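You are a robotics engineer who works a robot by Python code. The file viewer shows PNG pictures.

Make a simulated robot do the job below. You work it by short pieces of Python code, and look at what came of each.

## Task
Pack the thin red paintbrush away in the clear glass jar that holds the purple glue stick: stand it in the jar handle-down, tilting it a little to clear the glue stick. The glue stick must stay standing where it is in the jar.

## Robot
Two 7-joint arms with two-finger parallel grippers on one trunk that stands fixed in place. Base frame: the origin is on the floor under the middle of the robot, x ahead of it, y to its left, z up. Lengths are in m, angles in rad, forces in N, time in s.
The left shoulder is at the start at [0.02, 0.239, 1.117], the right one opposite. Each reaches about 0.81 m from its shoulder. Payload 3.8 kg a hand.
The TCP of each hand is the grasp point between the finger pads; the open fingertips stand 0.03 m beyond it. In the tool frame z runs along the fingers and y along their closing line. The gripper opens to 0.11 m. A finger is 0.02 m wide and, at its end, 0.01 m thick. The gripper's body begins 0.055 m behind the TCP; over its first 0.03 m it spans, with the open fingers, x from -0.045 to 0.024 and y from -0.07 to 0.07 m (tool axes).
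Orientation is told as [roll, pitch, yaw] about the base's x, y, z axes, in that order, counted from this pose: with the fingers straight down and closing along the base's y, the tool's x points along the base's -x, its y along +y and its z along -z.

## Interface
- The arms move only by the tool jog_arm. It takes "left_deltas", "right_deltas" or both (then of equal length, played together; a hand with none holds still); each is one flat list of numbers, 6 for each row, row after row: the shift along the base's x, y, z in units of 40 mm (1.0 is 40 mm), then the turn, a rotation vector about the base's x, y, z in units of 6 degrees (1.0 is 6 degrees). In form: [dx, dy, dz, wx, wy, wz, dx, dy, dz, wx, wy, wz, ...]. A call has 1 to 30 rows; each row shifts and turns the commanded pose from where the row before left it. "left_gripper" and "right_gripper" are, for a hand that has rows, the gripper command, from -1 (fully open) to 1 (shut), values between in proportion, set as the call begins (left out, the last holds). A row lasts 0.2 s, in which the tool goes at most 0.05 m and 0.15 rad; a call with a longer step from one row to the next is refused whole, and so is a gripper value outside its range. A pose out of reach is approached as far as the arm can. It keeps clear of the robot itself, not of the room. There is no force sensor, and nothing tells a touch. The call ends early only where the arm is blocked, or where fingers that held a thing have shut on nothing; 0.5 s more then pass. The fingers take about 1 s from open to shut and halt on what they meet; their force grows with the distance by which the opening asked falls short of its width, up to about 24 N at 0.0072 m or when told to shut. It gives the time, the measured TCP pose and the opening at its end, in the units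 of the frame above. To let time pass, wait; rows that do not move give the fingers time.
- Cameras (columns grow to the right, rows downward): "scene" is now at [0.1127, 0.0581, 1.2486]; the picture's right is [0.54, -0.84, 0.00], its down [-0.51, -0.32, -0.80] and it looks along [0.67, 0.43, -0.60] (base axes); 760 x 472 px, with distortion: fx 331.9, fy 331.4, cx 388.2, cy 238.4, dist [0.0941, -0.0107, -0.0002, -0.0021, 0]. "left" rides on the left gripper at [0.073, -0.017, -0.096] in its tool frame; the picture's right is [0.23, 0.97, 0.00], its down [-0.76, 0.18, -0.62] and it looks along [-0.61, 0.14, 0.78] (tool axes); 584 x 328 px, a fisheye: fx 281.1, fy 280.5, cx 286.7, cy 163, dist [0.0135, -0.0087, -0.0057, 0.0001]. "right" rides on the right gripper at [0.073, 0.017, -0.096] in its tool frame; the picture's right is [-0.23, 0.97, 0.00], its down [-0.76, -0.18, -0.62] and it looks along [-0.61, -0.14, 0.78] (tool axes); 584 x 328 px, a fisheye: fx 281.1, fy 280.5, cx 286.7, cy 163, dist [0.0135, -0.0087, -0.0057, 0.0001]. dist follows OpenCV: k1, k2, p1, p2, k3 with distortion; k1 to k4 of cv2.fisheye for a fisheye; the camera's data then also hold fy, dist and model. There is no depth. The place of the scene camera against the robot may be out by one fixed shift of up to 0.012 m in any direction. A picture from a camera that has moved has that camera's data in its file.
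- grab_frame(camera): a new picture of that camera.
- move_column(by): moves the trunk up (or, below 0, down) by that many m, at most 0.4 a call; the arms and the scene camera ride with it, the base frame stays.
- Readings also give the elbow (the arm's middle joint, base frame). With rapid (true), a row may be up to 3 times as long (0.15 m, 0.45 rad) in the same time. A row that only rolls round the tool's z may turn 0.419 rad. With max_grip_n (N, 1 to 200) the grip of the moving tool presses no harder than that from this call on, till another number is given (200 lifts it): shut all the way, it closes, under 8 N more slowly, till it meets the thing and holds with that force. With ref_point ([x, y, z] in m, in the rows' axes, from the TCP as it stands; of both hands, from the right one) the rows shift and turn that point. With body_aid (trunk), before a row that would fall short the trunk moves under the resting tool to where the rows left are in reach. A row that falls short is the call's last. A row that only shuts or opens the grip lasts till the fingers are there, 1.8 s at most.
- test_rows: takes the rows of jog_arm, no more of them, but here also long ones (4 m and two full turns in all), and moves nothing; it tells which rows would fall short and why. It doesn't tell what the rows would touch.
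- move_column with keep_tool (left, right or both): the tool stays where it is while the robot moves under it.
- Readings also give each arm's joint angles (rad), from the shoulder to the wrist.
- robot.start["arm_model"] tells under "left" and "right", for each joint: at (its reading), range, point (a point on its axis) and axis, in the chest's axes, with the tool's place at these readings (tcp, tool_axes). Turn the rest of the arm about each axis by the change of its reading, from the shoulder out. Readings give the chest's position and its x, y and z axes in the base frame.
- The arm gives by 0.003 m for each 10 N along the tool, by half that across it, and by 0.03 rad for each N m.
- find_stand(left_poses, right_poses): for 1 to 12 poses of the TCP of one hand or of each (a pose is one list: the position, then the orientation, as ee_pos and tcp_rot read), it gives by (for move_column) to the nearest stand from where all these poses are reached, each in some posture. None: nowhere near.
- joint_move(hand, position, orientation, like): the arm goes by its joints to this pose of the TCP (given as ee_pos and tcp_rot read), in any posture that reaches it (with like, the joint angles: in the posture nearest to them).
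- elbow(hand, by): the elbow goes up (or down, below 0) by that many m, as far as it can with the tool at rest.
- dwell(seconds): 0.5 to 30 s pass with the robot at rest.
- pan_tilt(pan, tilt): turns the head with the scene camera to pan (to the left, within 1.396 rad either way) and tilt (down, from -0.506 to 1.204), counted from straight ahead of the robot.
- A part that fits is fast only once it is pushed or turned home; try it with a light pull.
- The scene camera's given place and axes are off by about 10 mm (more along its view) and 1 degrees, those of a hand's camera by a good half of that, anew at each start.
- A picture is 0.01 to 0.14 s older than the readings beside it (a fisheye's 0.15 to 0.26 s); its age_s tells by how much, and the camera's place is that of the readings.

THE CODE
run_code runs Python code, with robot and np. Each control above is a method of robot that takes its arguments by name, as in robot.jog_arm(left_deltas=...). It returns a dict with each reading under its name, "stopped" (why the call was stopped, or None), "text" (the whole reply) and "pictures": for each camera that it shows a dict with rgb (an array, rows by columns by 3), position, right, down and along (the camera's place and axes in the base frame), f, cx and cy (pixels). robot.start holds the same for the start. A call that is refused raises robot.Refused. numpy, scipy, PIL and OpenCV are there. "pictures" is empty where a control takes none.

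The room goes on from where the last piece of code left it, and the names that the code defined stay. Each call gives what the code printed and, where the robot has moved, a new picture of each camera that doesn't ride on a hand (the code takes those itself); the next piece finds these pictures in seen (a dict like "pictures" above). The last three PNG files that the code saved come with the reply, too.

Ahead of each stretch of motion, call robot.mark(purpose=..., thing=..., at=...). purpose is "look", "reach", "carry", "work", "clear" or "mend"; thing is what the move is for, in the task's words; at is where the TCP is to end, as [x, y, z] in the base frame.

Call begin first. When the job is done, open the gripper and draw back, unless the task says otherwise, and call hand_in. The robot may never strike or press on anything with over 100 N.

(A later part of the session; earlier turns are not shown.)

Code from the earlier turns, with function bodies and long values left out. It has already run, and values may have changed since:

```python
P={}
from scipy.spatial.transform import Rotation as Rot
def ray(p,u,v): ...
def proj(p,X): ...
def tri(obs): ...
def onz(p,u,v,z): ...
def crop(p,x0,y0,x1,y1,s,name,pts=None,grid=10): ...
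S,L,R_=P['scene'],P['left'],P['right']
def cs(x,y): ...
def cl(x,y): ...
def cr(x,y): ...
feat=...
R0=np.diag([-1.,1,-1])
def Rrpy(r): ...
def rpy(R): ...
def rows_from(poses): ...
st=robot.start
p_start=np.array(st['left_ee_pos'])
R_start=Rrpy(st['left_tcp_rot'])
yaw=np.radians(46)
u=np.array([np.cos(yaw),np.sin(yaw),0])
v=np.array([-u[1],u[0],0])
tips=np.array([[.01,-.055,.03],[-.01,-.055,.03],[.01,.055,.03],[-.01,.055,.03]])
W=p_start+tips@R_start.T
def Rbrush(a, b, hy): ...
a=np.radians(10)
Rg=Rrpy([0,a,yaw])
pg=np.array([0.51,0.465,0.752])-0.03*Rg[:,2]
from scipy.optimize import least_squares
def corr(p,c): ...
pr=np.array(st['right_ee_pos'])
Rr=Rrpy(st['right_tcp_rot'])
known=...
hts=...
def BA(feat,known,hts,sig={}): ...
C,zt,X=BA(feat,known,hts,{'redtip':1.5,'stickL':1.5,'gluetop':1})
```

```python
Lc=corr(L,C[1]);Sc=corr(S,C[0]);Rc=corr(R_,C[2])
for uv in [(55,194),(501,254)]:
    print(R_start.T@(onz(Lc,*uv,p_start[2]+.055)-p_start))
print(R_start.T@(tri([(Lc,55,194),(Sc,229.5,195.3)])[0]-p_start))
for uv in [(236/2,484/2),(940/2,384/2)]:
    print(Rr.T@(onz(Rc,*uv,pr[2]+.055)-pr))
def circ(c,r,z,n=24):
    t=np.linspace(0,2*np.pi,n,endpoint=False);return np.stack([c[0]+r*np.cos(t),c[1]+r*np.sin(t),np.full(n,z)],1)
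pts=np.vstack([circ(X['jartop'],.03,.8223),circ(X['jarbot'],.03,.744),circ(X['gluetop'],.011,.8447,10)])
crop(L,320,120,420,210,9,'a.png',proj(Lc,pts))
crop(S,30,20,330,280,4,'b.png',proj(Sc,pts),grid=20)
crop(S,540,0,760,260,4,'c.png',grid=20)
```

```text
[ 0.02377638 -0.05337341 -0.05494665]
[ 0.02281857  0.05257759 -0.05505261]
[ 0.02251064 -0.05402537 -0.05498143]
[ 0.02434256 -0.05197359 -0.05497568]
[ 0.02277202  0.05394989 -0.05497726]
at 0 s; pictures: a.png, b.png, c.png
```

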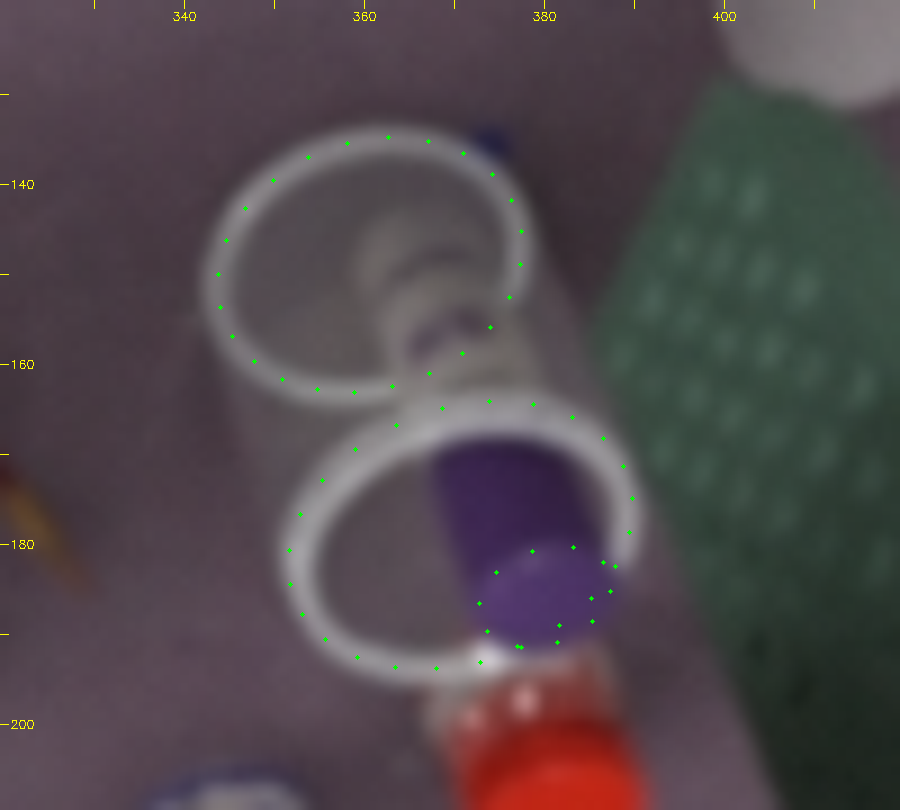

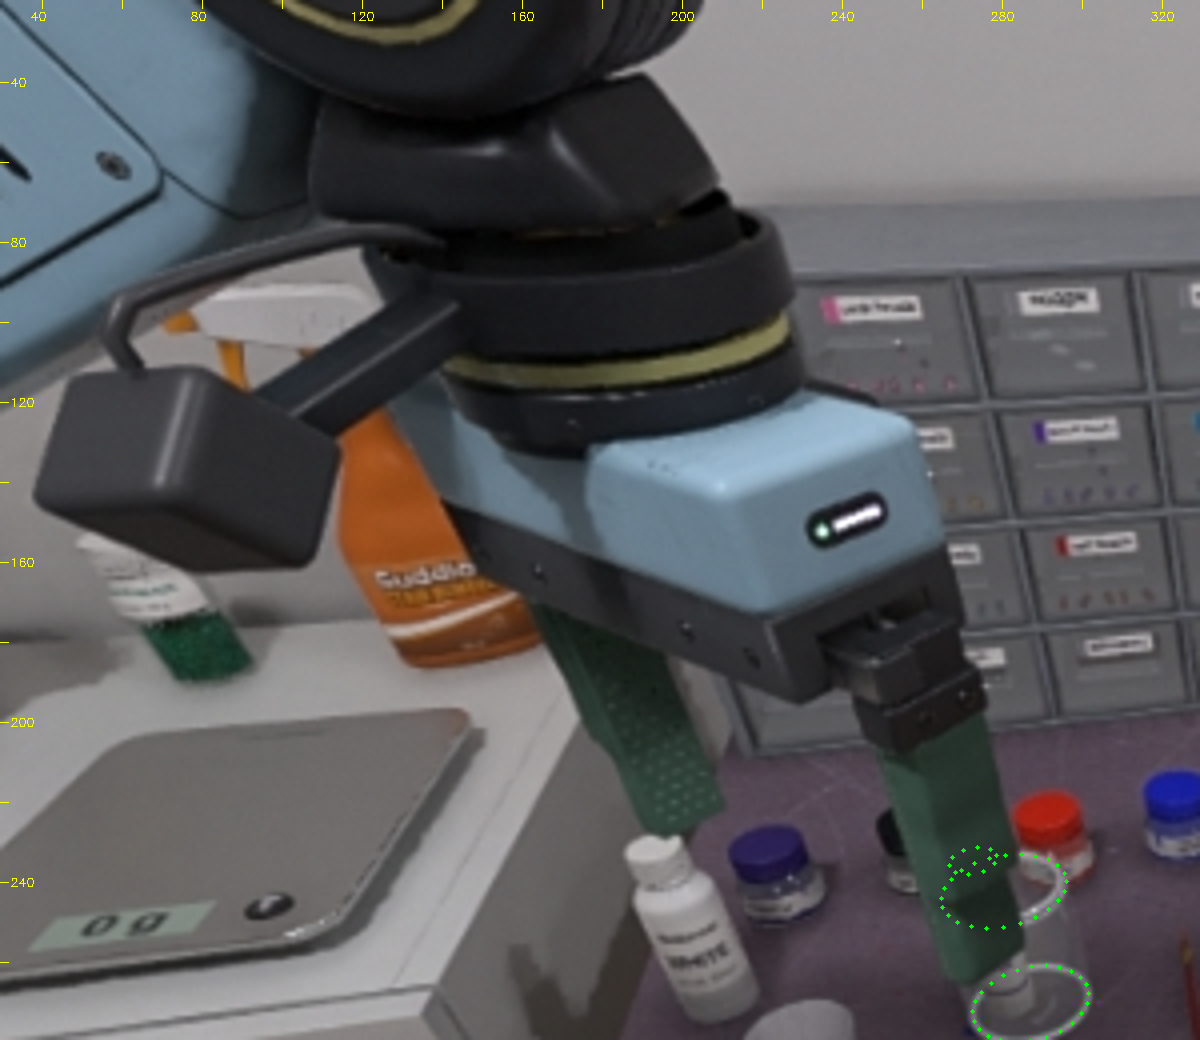

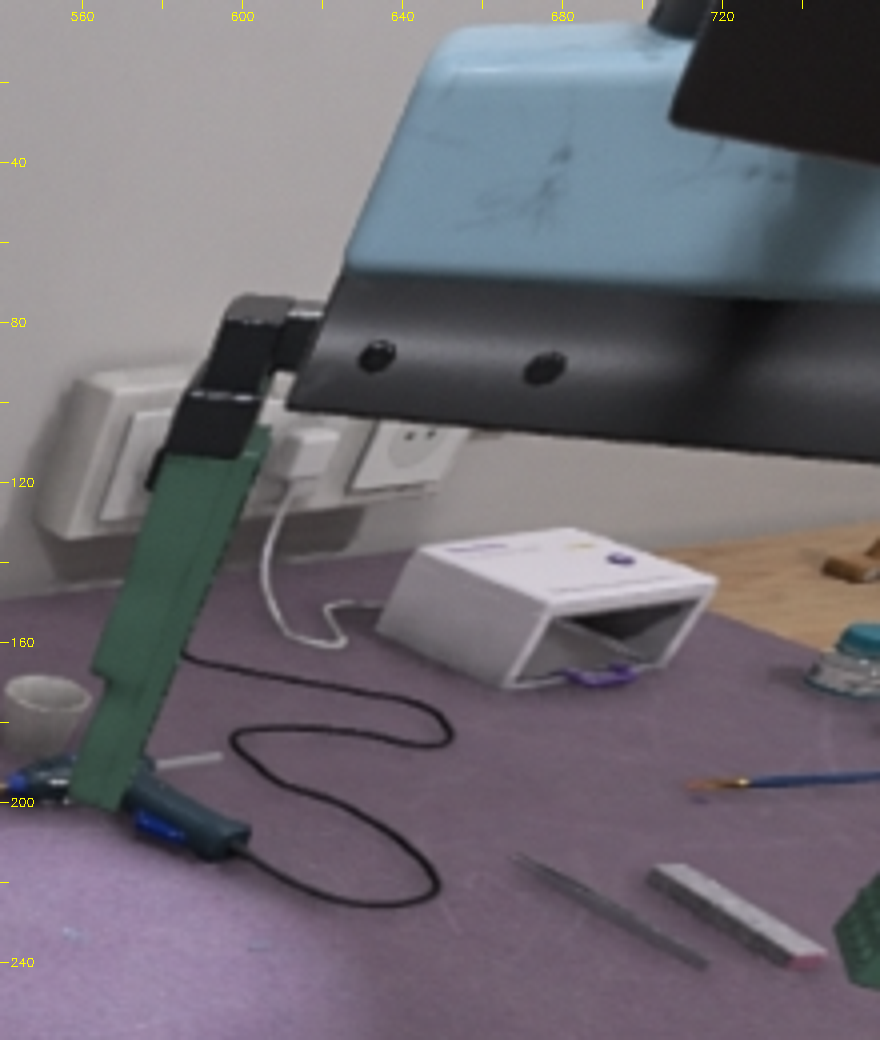

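```python
from scipy.special import comb
cur=[p_start.copy(),R_start.copy()]
def ease(n):
    t=np.linspace(0,1,n+1);return t*t*(3-2*t)
def bez(ctrl,s):
    k=len(ctrl)-1;return sum(comb(k,i)*s**i*(1-s)**(k-i)*np.array(c) for i,c in enumerate(ctrl))
def slerp(Ra,Rb,s): return Rot.from_rotvec(Rot.from_matrix(Rb@Ra.T).as_rotvec()*s).as_matrix()@Ra
def go(poses,**kw):
    r=robot.jog_arm(left_deltas=rows_from([tuple(cur)]+poses),**kw)
    cur[0],cur[1]=poses[-1][0].copy(),poses[-1][1].copy()
    print(r['text']);print('cmd',cur[0].round(4),rpy(cur[1]).round(3))
    return r
def snap(c):
    r=robot.grab_frame(camera=c);p=r['pictures'][c];p['cam']=['scene','left','right'].index(c)
    p['tcp']=np.array(r['left_ee_pos']) if 'left_ee_pos' in r else None
    p['R']=Rrpy(r['left_tcp_rot']) if 'left_tcp_rot' in r else None
    p['open']=r.get('left_opening')
    return p
d=X['redtip']-X['redend'];yaw=np.arctan2(d[1],d[0]);u=np.array([np.cos(yaw),np.sin(yaw),0]);v=np.array([-u[1],u[0],0])
a=np.radians(5);Rg=Rrpy([0,a,yaw])
tip=X['redend']+0.125*u;tip[2]=zt+0.0015
pg=tip-0.03*Rg[:,2];ph=pg+[0,0,0.06]
ctrl=[cur[0],(cur[0]+ph)/2+[0,0,0.08],ph+[0,0,0.09],ph]
poses=[(bez(ctrl,s),slerp(cur[1],Rg,min(1,s*1.1))) for s in ease(13)[1:]]
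rw=np.array(rows_from([tuple(cur)]+poses)).reshape(-1,6)
print(np.linalg.norm(rw[:,:3],axis=1).max()*.04,np.linalg.norm(rw[:,3:],axis=1).max()*np.radians(6))
t=robot.test_rows(left_deltas=list(map(float,rw.ravel())))['text'];print(t)
if 'every row' in t:
    robot.mark(purpose='reach',thing='thin red paintbrush',at=[float(x) for x in pg])
    go(poses,left_gripper=0.4545)
    L1=snap('left');S1=snap('scene')
    pts=np.array([X[k] for k in ['redend','redfer','redtip','blackfer','darkdot','w1','w2','jarbot','jartop','gluetop','bluecap','redcap','paperFL']])
    crop(L1,0,0,584,328,3,'a.png',proj(corr(L1,C[1]),pts),grid=20)
    crop(S1,250,190,400,330,8,'b.png',proj(corr(S1,C[0]),pts))
```

```text
0.04242924719212123 0.10172027326928197
every row is in reach
t: 3.1
left_ee_pos: [0.5064, 0.4562, 0.8345]
left_tcp_rot: [0.002, 0.088, 0.793]
left_opening: 0.0299
left_joint angles: [1.089, 0.913, -1.023, 1.124, 1.314, -1.637, 0.925]
left_elbow: [0.2207, 0.4804, 1.0281]
right_ee_pos: [0.4217, 0.0019, 1.1179]
right_tcp_rot: [0.0, 0.001, 0.0]
right_opening: 0.1099
right_joint angles: [1.761, 0.145, -1.216, 1.438, -1.422, 1.97, -1.784]
right_elbow: [0.3318, -0.2566, 1.186]
left joints allow a turn about the tool's z of: [3.84, -2.094]
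trunk travel left (down, up): [-0.214, 0.356]
chest position: [0.001, 0.0002, 1.116]
chest axes: [[1.0, 0.0, 0.0], [0.0, 1.0, 0.0001], [0.0, -0.0001, 1.0]]
head pan, tilt: [0.565, 0.646]
cmd [0.5067 0.456  0.8352] [0.    0.087 0.798]
at 3 s; pictures: scene, a.png, b.png
```

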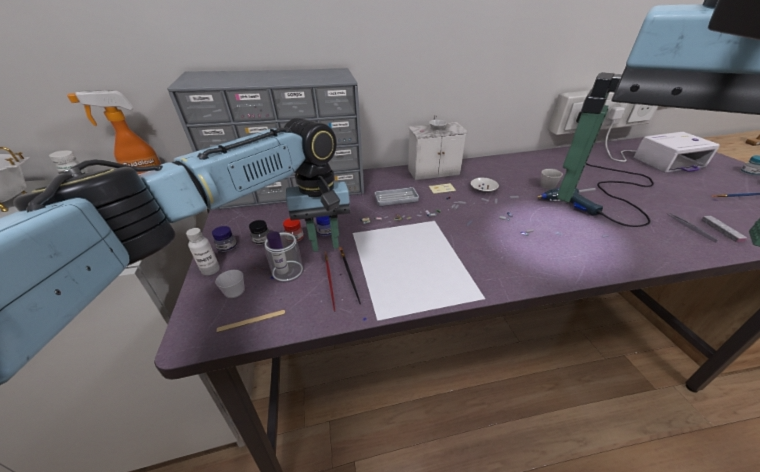

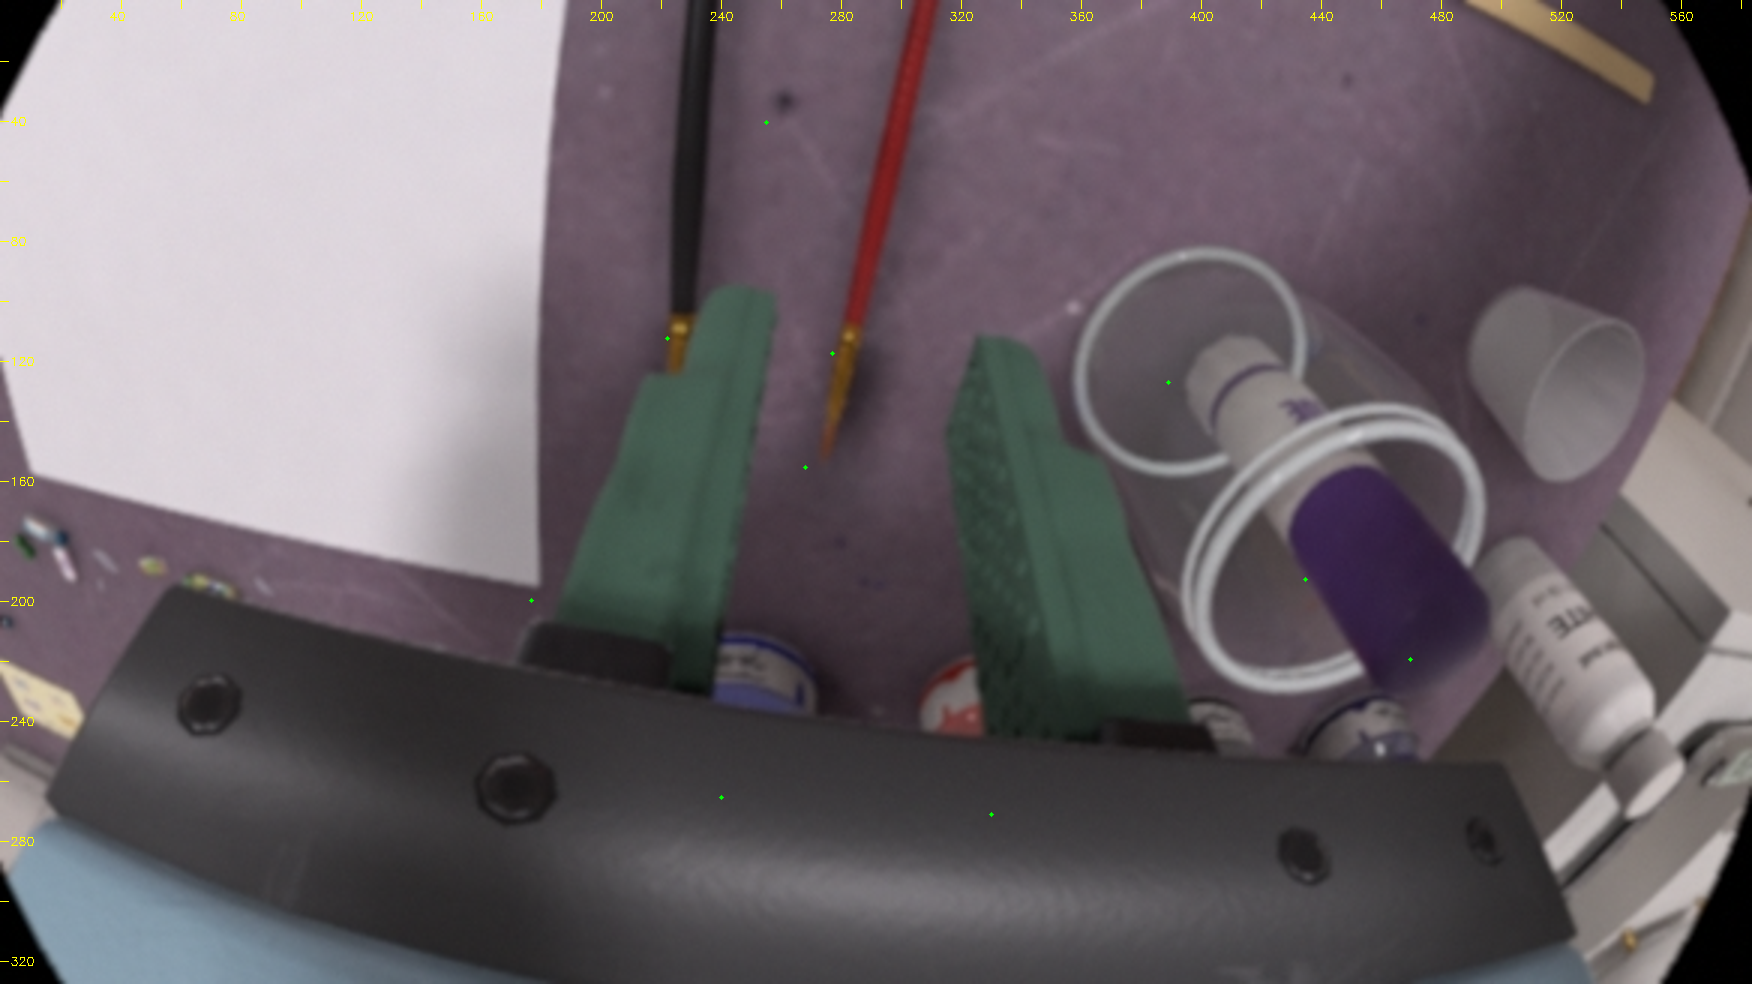

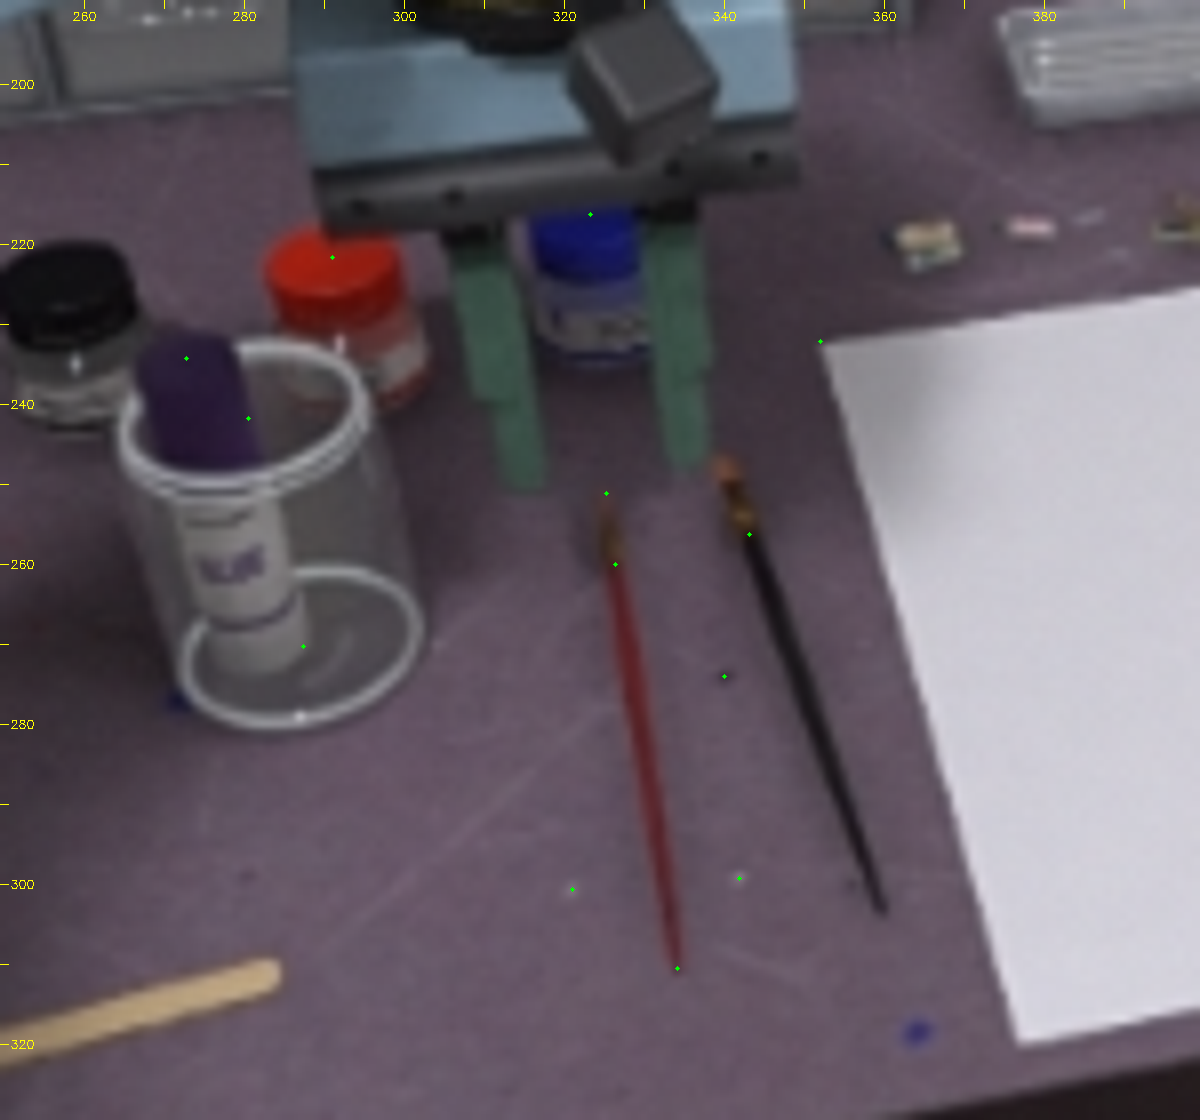

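```python
def l1(x,y): return (L1,x/3-.5,y/3-.5)
def s1(x,y): return (S1,250+x/8-.5,190+y/8-.5)
feat['paperFL']+= [l1(540,586),s1(821,345)]
feat['darkdot']+= [l1(785,101),s1(726,677)]
feat['blackfer']+=[l1(683,315)]
feat['redfer']+=[l1(853,325)]
feat['redtip']+=[l1(825,463)]
feat['jarbot']+=[l1(1191,361)]
feat['jartop']+=[s1(244,416)]
feat['gluetop']+=[s1(186,360)]
feat['bottletop']+=[l1(1654,783)]
feat.pop('purplecap')
print(L1['tcp'],L1['open'])
t1=np.array([0.5064,0.4562,0.8345]);R1=Rrpy([0.002,0.088,0.793])
known+=[(L1,t1,R1,(1,-.015),*l1(777,293)[1:]),(L1,t1,R1,(1,.015),*l1(979,336)[1:]),(L1,t1,R1,(-1,.015),*l1(944,428)[1:]),
(S1,t1,R1,(1,.015),*s1(548,488)[1:]),(S1,t1,R1,(1,-.015),*s1(664,476)[1:])]
sig={'redtip':1.5,'stickL':1.5,'gluetop':1,'jarbot':1,'jartop':1,'redfer':.8,'blackfer':.8,'bottletop':1}
C,zt,X=BA(feat,known,hts,sig)
crop(L1,340,70,520,240,6,'a.png')
```

```text
None None
paperNL [0.4375 0.2832 0.748 ] [0.3 0.1 0.1]
paperFL [0.6296 0.4833 0.748 ] [0.2 0.2 0.7 0.4 0.2]
paperNR [0.5931 0.134  0.7479] [0.6 0.4 0.7]
bluedot [0.4289 0.3052 0.748 ] [0.2 0.2 0.1]
blackend [0.4523 0.3319 0.7505] [0.4 0.6 0.5]
blackfer [0.5425 0.4428 0.7522] [0.5 0.4 0.8 0.2]
redend [0.4134 0.3627 0.7508] [0.3 0.3]
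redfer [0.513  0.466  0.7514] [0.5 0.8 0.7 0.5]
redtip [0.5376 0.4918 0.7509] [1.  1.  0.8 0.8]
jarbot [0.4483 0.5176 0.7484] [0.5 0.3 0.5 0.4]
jartop [0.4482 0.5174 0.8277] [0.4 0.4 0.3]
bluecap [0.599  0.5419 0.7925] [0.3 0.1 0.2]
redcap [0.5411 0.5883 0.7943] [0.2 0.1 0.1]
gluetop [0.4398 0.5228 0.849 ] [0.4 0.6 0.1]
stickL [0.2779 0.5119 0.749 ] [0.1 0.1]
bottletop [0.3679 0.6556 0.8486] [0.3 1.1 0.7]
darkdot [0.498  0.4167 0.7479] [0.3 0.4 0.1 0.2 0.3]
w1 [0.4445 0.3691 0.748 ] [0. 0.]
w2 [0.4207 0.4015 0.748 ] [0.1 0.1]
k 1 [ 1.2 -0.9]
k 1 [ 1.3 -1.5]
k 1 [ 1.6 -1.1]
k 1 [ 1.1 -0.4]
k 2 [-0.4 -1. ]
k 2 [-0.2 -0.3]
k 2 [-0.3  0.1]
k 2 [0.4 1.3]
k 0 [0.2 0.6]
k 0 [0.4 0.3]
k 0 [-0.7 -0.5]
k 1 [0.4 1.9]
k 1 [-2.8  0.2]
k 1 [-1.5  1.4]
k 0 [ 0.  -1.1]
k 0 [ 0.4 -1.8]
C [[ 0.001   0.0016  0.0075 -0.015   0.0081  0.0073]
 [-0.0007  0.0012  0.0151  0.0102 -0.0074  0.0132]
 [-0.004  -0.0002 -0.0076  0.0095  0.0023  0.0007]] zt 0.7479516458203589 0.001345509680153498 w 0.009169868189469696
at 3 s; pictures: a.png
```

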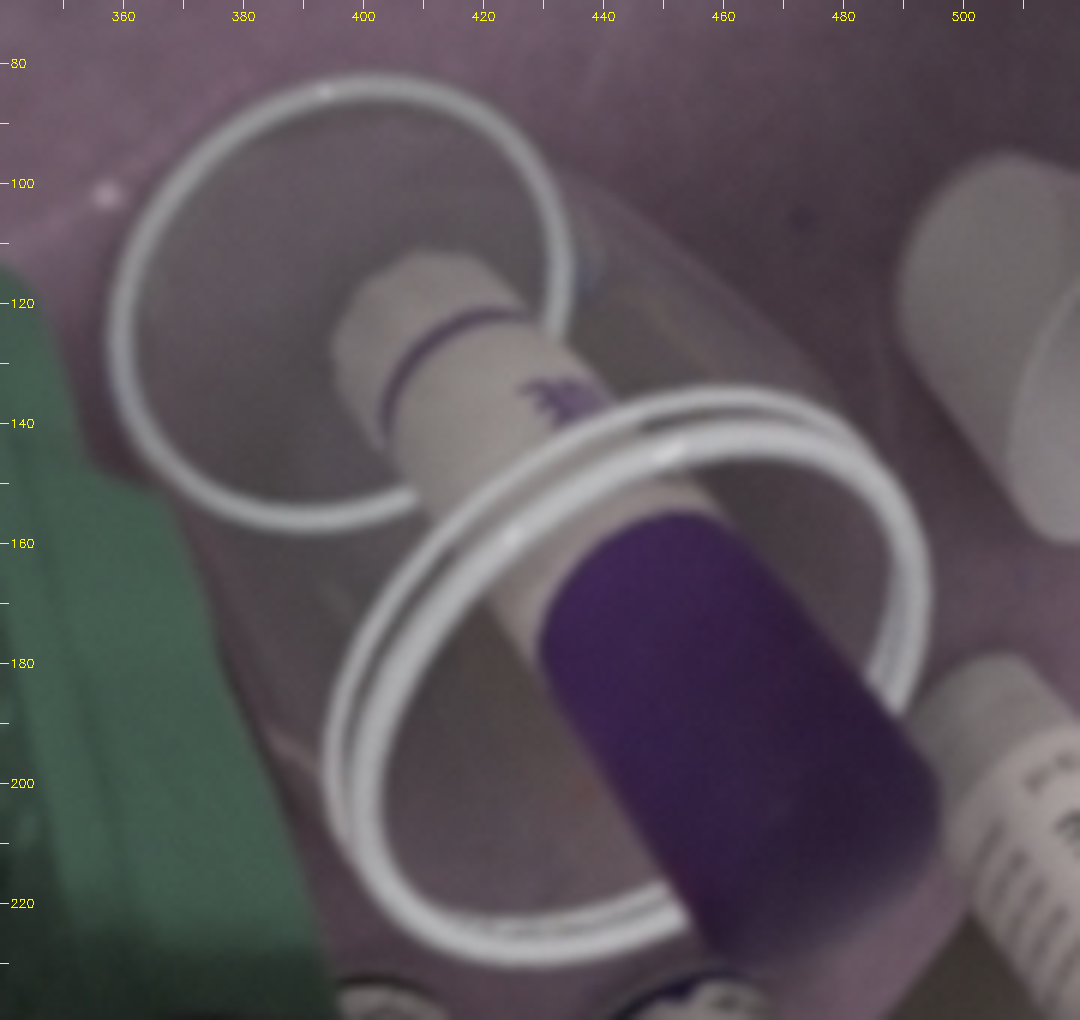

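```python
d=(X['redtip']+X['redfer'])/2-X['redend'];yaw=np.arctan2(d[1],d[0]);u=np.array([np.cos(yaw),np.sin(yaw),0]);v=np.array([-u[1],u[0],0])
Lc1=corr(L1,C[1])
q=[onz(Lc1,*l1(*xy)[1:],zt+.003) for xy in [(927,0),(903,110),(878,220),(853,325)]]
print(yaw,[np.round([(k-X['redend'])@u,(k-X['redend'])@v],4) for k in q])
Rg=Rrpy([0,a,yaw+0.003])
tip=X['redend']+0.125*u;tip[2]=zt+0.0015
pg=tip-0.03*Rg[:,2];p2=pg+[0,0,0.009]
ctrl=[cur[0],p2+[0,0,0.025],p2]
poses=[(bez(ctrl,s),slerp(cur[1],Rg,s)) for s in ease(5)[1:]]
robot.mark(purpose='reach',thing='thin red paintbrush',at=[float(x) for x in pg])
r2=go(poses)
L2=snap('left');S2=snap('scene')
pts=np.array([X[k] for k in ['redend','redfer','redtip','blackfer','darkdot','w1','w2','jarbot','jartop','gluetop','bluecap','redcap','paperFL']])
crop(L2,0,0,584,328,3,'a.png',proj(corr(L2,C[1]),pts),grid=20)
crop(S2,250,190,400,330,8,'b.png',proj(corr(S2,C[0]),pts))
```

```text
0.804416261830601 [array([0.0712, 0.0001]), array([0.0946, 0.0004]), array([0.1187, 0.0004]), array([0.1433, 0.    ])]
t: 4.6
left_ee_pos: [0.5007, 0.4551, 0.7896]
left_tcp_rot: [0.001, 0.087, 0.802]
left_opening: 0.0299
left_joint angles: [1.007, 0.894, -1.026, 1.096, 1.295, -1.545, 0.92]
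left_elbow: [0.2155, 0.475, 1.0114]
right_ee_pos: [0.4216, 0.002, 1.118]
right_tcp_rot: [0.0, 0.001, 0.0]
right_opening: 0.1099
right_joint angles: [1.761, 0.145, -1.216, 1.438, -1.422, 1.97, -1.784]
right_elbow: [0.3318, -0.2566, 1.186]
left joints allow a turn about the tool's z of: [3.84, -2.094]
trunk travel left (down, up): [-0.214, 0.356]
chest position: [0.001, 0.0003, 1.116]
chest axes: [[1.0, 0.0, 0.0001], [0.0, 1.0, 0.0], [-0.0001, 0.0, 1.0]]
head pan, tilt: [0.565, 0.646]
cmd [0.5019 0.4546 0.7883] [-0.     0.087  0.807]
at 5 s; pictures: scene, a.png, b.png
```

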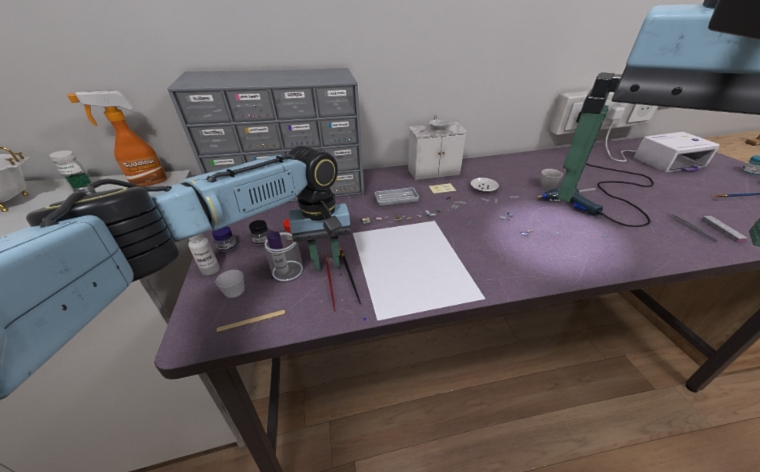

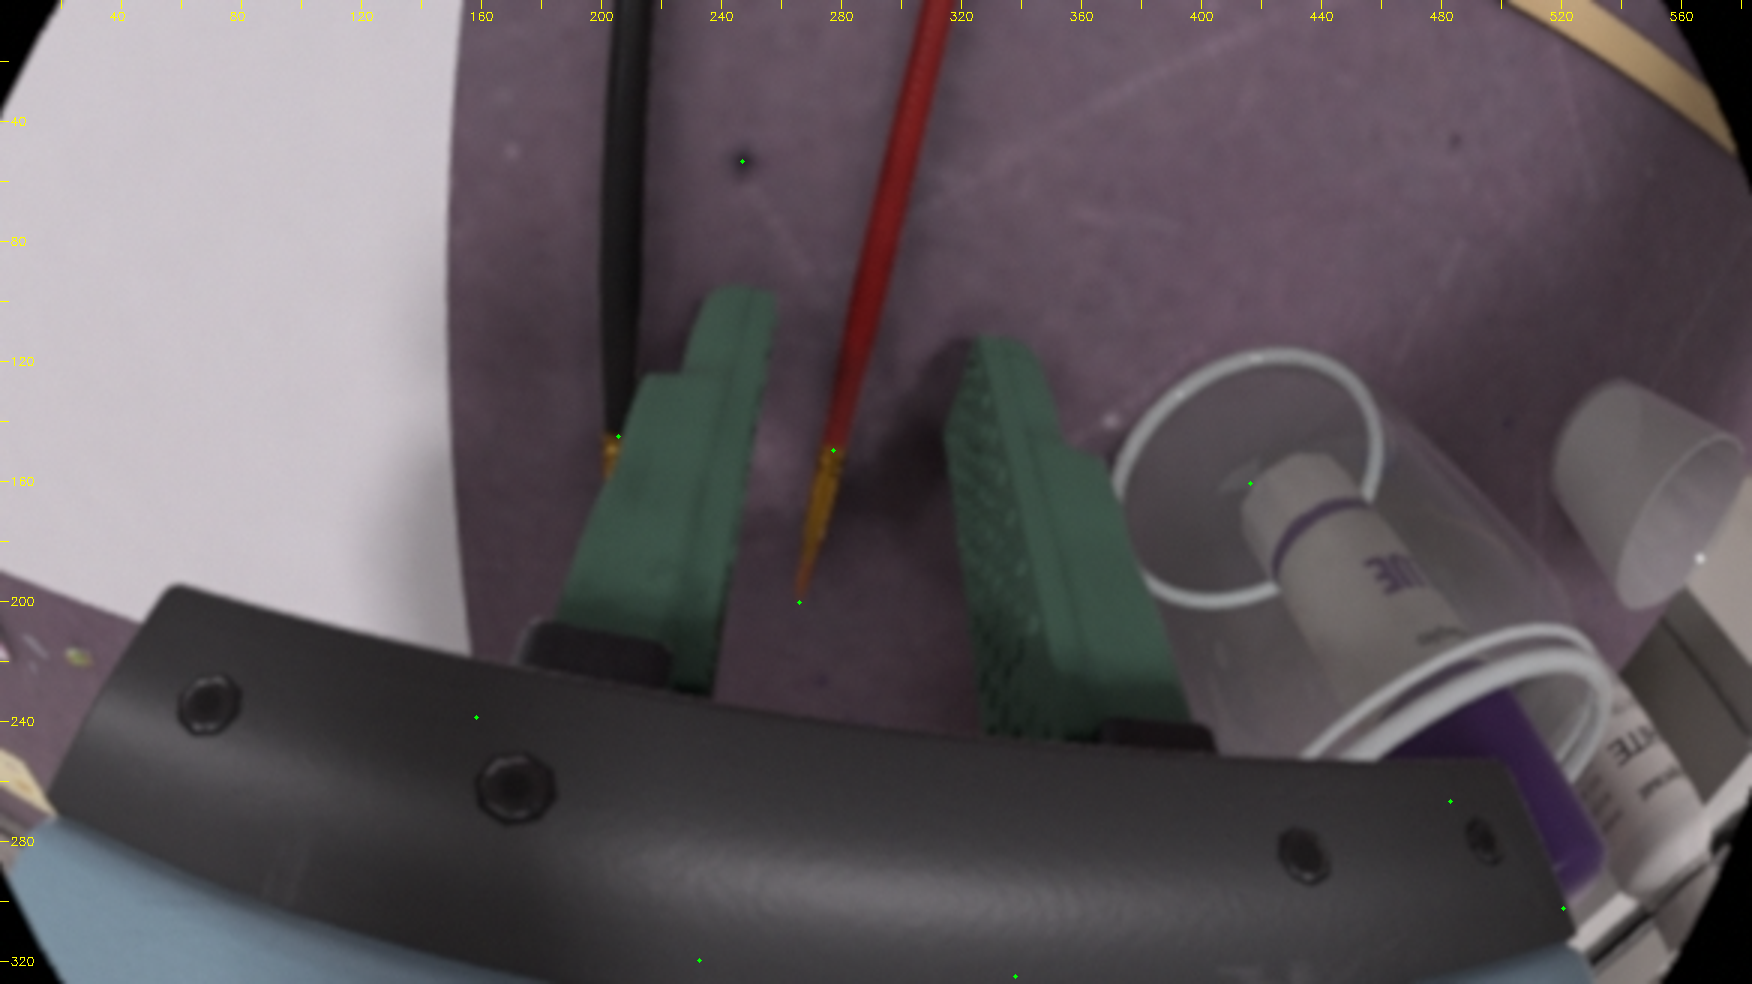

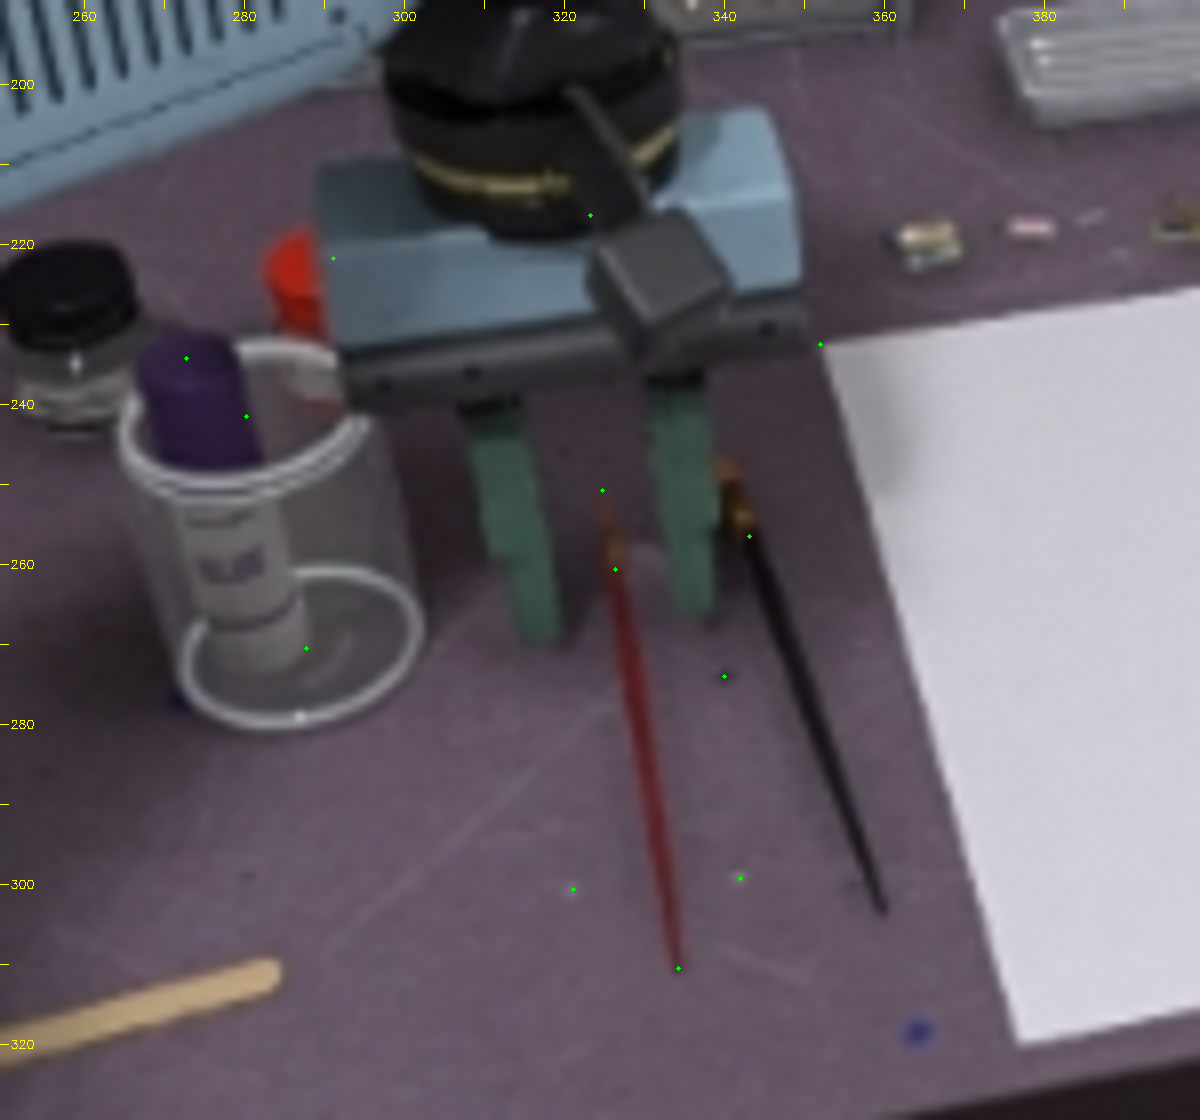

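```python
def l2(x,y): return (L2,x/3-.5,y/3-.5)
def s2(x,y): return (S2,250+x/8-.5,190+y/8-.5)
feat['darkdot']+=[l2(742,161)]
feat['redfer']+=[l2(834,447)]
feat['redtip']+=[l2(799,603)]
feat['w3']=[l1(605,91),l2(512,151)]
feat['w4']=[l1(1073,306),l2(1111,420)]
feat['d2']=[l1(1348,79),l2(1456,140),s1(247,875)]
hts.update(w3=0,w4=0,d2=0)
t2=np.array(r2['left_ee_pos']);R2=Rrpy(r2['left_tcp_rot'])
known+=[(S2,t2,R2,(1,.015),*s2(563,643)[1:]),(S2,t2,R2,(1,-.015),*s2(673,626)[1:])]
import io,contextlib
for e in [0,.0005,.001]:
    kn=[(p,t,Rm,(sx,y+np.sign(y)*e),uu,vv) for p,t,Rm,(sx,y),uu,vv in known]
    f=io.StringIO()
    with contextlib.redirect_stdout(f): out=BA(feat,kn,hts,sig)
    print(e,f.getvalue() if e==.0005 else f.getvalue()[-230:])
    if e==.0005: C,zt,X=out
Lc2=corr(L2,C[1])
for xy in [(923,0),(951,0),(868,240),(897,240),(843,360),(868,360),(834,447)]:
    print((R2.T@(onz(Lc2,*l2(*xy)[1:],zt+.003)-t2)).round(4))
crop(L2,220,60,360,210,8,'a.png',proj(Lc2,t2+np.array([[sx*.009,sy*.015,.03] for sx in(1,-1) for sy in (1,-1)])@R2.T))
```

```text
0  -2.5]
C [[ 0.001   0.0021  0.0073 -0.0136  0.0082  0.0074]
 [-0.0007  0.0012  0.0148  0.0097 -0.0076  0.0132]
 [-0.0041 -0.0002 -0.0076  0.0089  0.0026  0.0008]] zt 0.7481499236134274 0.0008098934635802501 w 0.009209693445612361

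0.0005 paperNL [0.4374 0.2828 0.7491] [0.3 0.2 0.1]
paperFL [0.6298 0.4831 0.7491] [0.3 0.2 0.6 0.4 0.1]
paperNR [0.593  0.1336 0.7491] [0.6 0.2 0.6]
bluedot [0.4287 0.3048 0.7491] [0.2 0.2 0.2]
blackend [0.4522 0.3315 0.7517] [0.4 0.6 0.4]
blackfer [0.5424 0.4423 0.7534] [0.6 0.4 0.8 0.2]
redend [0.4132 0.3623 0.7519] [0.3 0.2]
redfer [0.5125 0.4654 0.7525] [0.8 1.  0.9 0.  0.6]
redtip [0.5376 0.4916 0.752 ] [0.9 1.  0.9 0.7 0.2]
jarbot [0.4481 0.5172 0.7498] [0.5 0.3 0.5 0.4]
jartop [0.4482 0.5174 0.8286] [0.4 0.3 0.3]
bluecap [0.599  0.5416 0.7938] [0.4 0.1 0.3]
redcap [0.5411 0.5882 0.7955] [0.3 0.2 0.1]
gluetop [0.4398 0.5229 0.8498] [0.3 0.5 0.1]
stickL [0.2777 0.5116 0.7501] [0.2 0.2]
bottletop [0.3675 0.6553 0.8499] [0.3 1.1 0.7]
darkdot [0.4977 0.4162 0.7491] [0.3 0.3 0.1 0.3 0.3 0.1]
w1 [0.4443 0.3688 0.7491] [0. 0.]
w2 [0.4205 0.4011 0.7491] [0.1 0.1]
w3 [0.5269 0.3927 0.7491] [0.4 0.3]
w4 [0.468  0.4889 0.749 ] [0.3 0.3]
d2 [0.3838 0.471  0.749 ] [0.5 0.5 0.2]
k 1 [ 1.4 -0.9]
k 1 [ 1.6 -1.5]
k 1 [ 1.2 -1.3]
k 1 [ 0.8 -0.6]
k 2 [-0.3 -1. ]
k 2 [-0.1 -0.2]
k 2 [-0.3  0. ]
k 2 [0.4 1.4]
k 0 [0.1 0.6]
k 0 [0.4 0.2]
k 0 [-0.5 -0.4]
k 1 [-0.4  1.6]
k 1 [-2.3  0.2]
k 1 [-1.   1.4]
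k 0 [-0.2 -0.6]
k 0 [ 0.6 -1.4]
k 0 [-0.6 -2. ]
k 0 [ 0.4 -2.4]
C [[ 0.0016  0.0026  0.0064 -0.0124  0.0076  0.0075]
 [-0.0005  0.0014  0.0135  0.0095 -0.0085  0.0129]
 [-0.0039 -0.0002 -0.009   0.008   0.0014  0.0008]] zt 0.7490734352310295 0.0008113997776920393 w 0.009290650367920896

0.001 6 -2.2]
C [[ 0.0022  0.003   0.0054 -0.0112  0.007   0.0077]
 [-0.0003  0.0016  0.0122  0.0092 -0.0094  0.0127]
 [-0.0038 -0.0002 -0.0104  0.0071  0.0003  0.0008]] zt 0.7499965809379466 0.0008129069017282914 w 0.00937120742029144

[ 0.0565 -0.0039  0.0426]
[0.0575 0.     0.0427]
[ 0.0187 -0.0036  0.0393]
[0.0197 0.0008 0.0394]
[-0.0021 -0.0032  0.0375]
[-0.0013  0.0009  0.0376]
[-0.0187 -0.0013  0.036 ]
at 5 s; pictures: a.png
```

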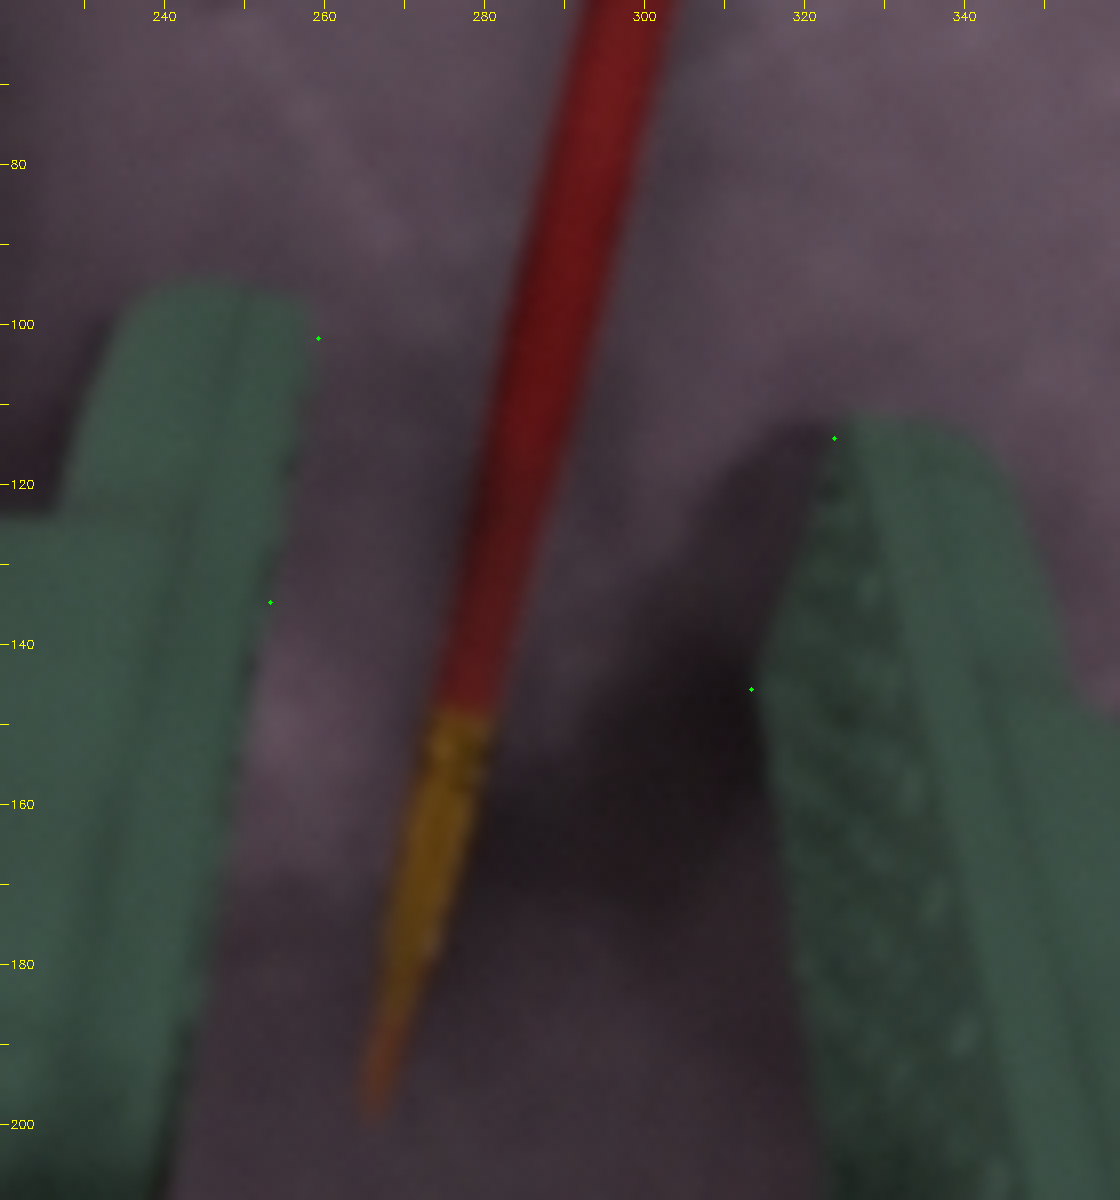

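```python
Lc1=corr(L1,C[1]);Lc2=corr(L2,C[1]);Sc2=corr(S2,C[0]);Sc1=corr(S1,C[0]);Lc=corr(L,C[1]);Rc=corr(R_,C[2])
def z1(x,y): return (Lc1,340+x/6-.5,70+y/6-.5)
def z2(x,y): return (Lc2,x/3-.5,y/3-.5)
def zs(x,y): return (Sc1,250+x/8-.5,190+y/8-.5)
def fitc(obs,x0):
    def res(x): return [np.linalg.norm(onz(p,uu,vv,x[2])[:2]-x[:2])-x[3] for p,uu,vv in obs]
    s=least_squares(res,x0,x_scale=.01);print(s.x.round(4),np.abs(s.fun).max().round(4));return s.x
top=[z1(*k) for k in [(512,537),(668,455),(760,438),(860,478),(905,580),(885,680),(670,916),(530,951),(420,920),(366,800),(400,670)]]+[z2(*k) for k in [(1400,727),(1480,680),(1550,658),(1594,685)]]+[zs(*k) for k in [(280,347),(358,392),(300,462),(200,481),(127,435)]]
bot=[z1(*k) for k in [(325,92),(200,163),(121,330),(170,467),(310,519),(400,498),(560,265),(510,140),(420,90)]]+[z2(*k) for k in [(1256,357),(1179,394),(1122,480),(1215,601),(1376,440),(1340,371)]]+[zs(*k) for k in [(300,716),(184,665),(230,718),(418,630),(340,571),(390,680)]]
ft=fitc(top,[.448,.517,.83,.029]);fb=fitc(bot,[.448,.517,.75,.029])
cap=[z1(*k) for k in [(540,645),(560,585),(610,535),(680,511),(720,519)]]
band=[z1(*k) for k in [(385,420),(400,370),(440,333),(490,315),(520,318)]]+[zs(*k) for k in [(215,624),(245,625),(275,616),(295,598)]]
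fband=fitc(band,[.44,.523,.77,.011])
base=[z1(*k) for k in [(333,350),(350,305),(385,270),(425,251),(470,254)]]+[zs(*k) for k in [(225,666),(250,674),(285,666),(305,645)]]+[z2(*k) for k in [(1243,515),(1255,480),(1295,454),(1325,456)]]
fbase=fitc(base,[.44,.523,.755,.011])
pts=np.vstack([circ(ft,ft[3],ft[2]),circ(fb,fb[3],fb[2]),circ(fbase,fbase[3],fbase[2],12),circ(X['gluetop'],.0115,X['gluetop'][2],12)])
crop(L1,340,70,520,240,6,'a.png',proj(Lc1,pts))
crop(S1,250,220,320,290,14,'b.png',proj(Sc1,pts))
print('jar in tool',R2.T@(ft[:3]-t2))
```

```text
[0.4488 0.519  0.8289 0.0275] 0.001
[0.4481 0.5178 0.7515 0.0292] 0.0015
[0.4415 0.5255 0.7709 0.0124] 0.0003
[0.4413 0.5242 0.7539 0.0117] 0.001
jar in tool [-0.00640037  0.08174363 -0.03992156]
at 5 s; pictures: a.png, b.png
```

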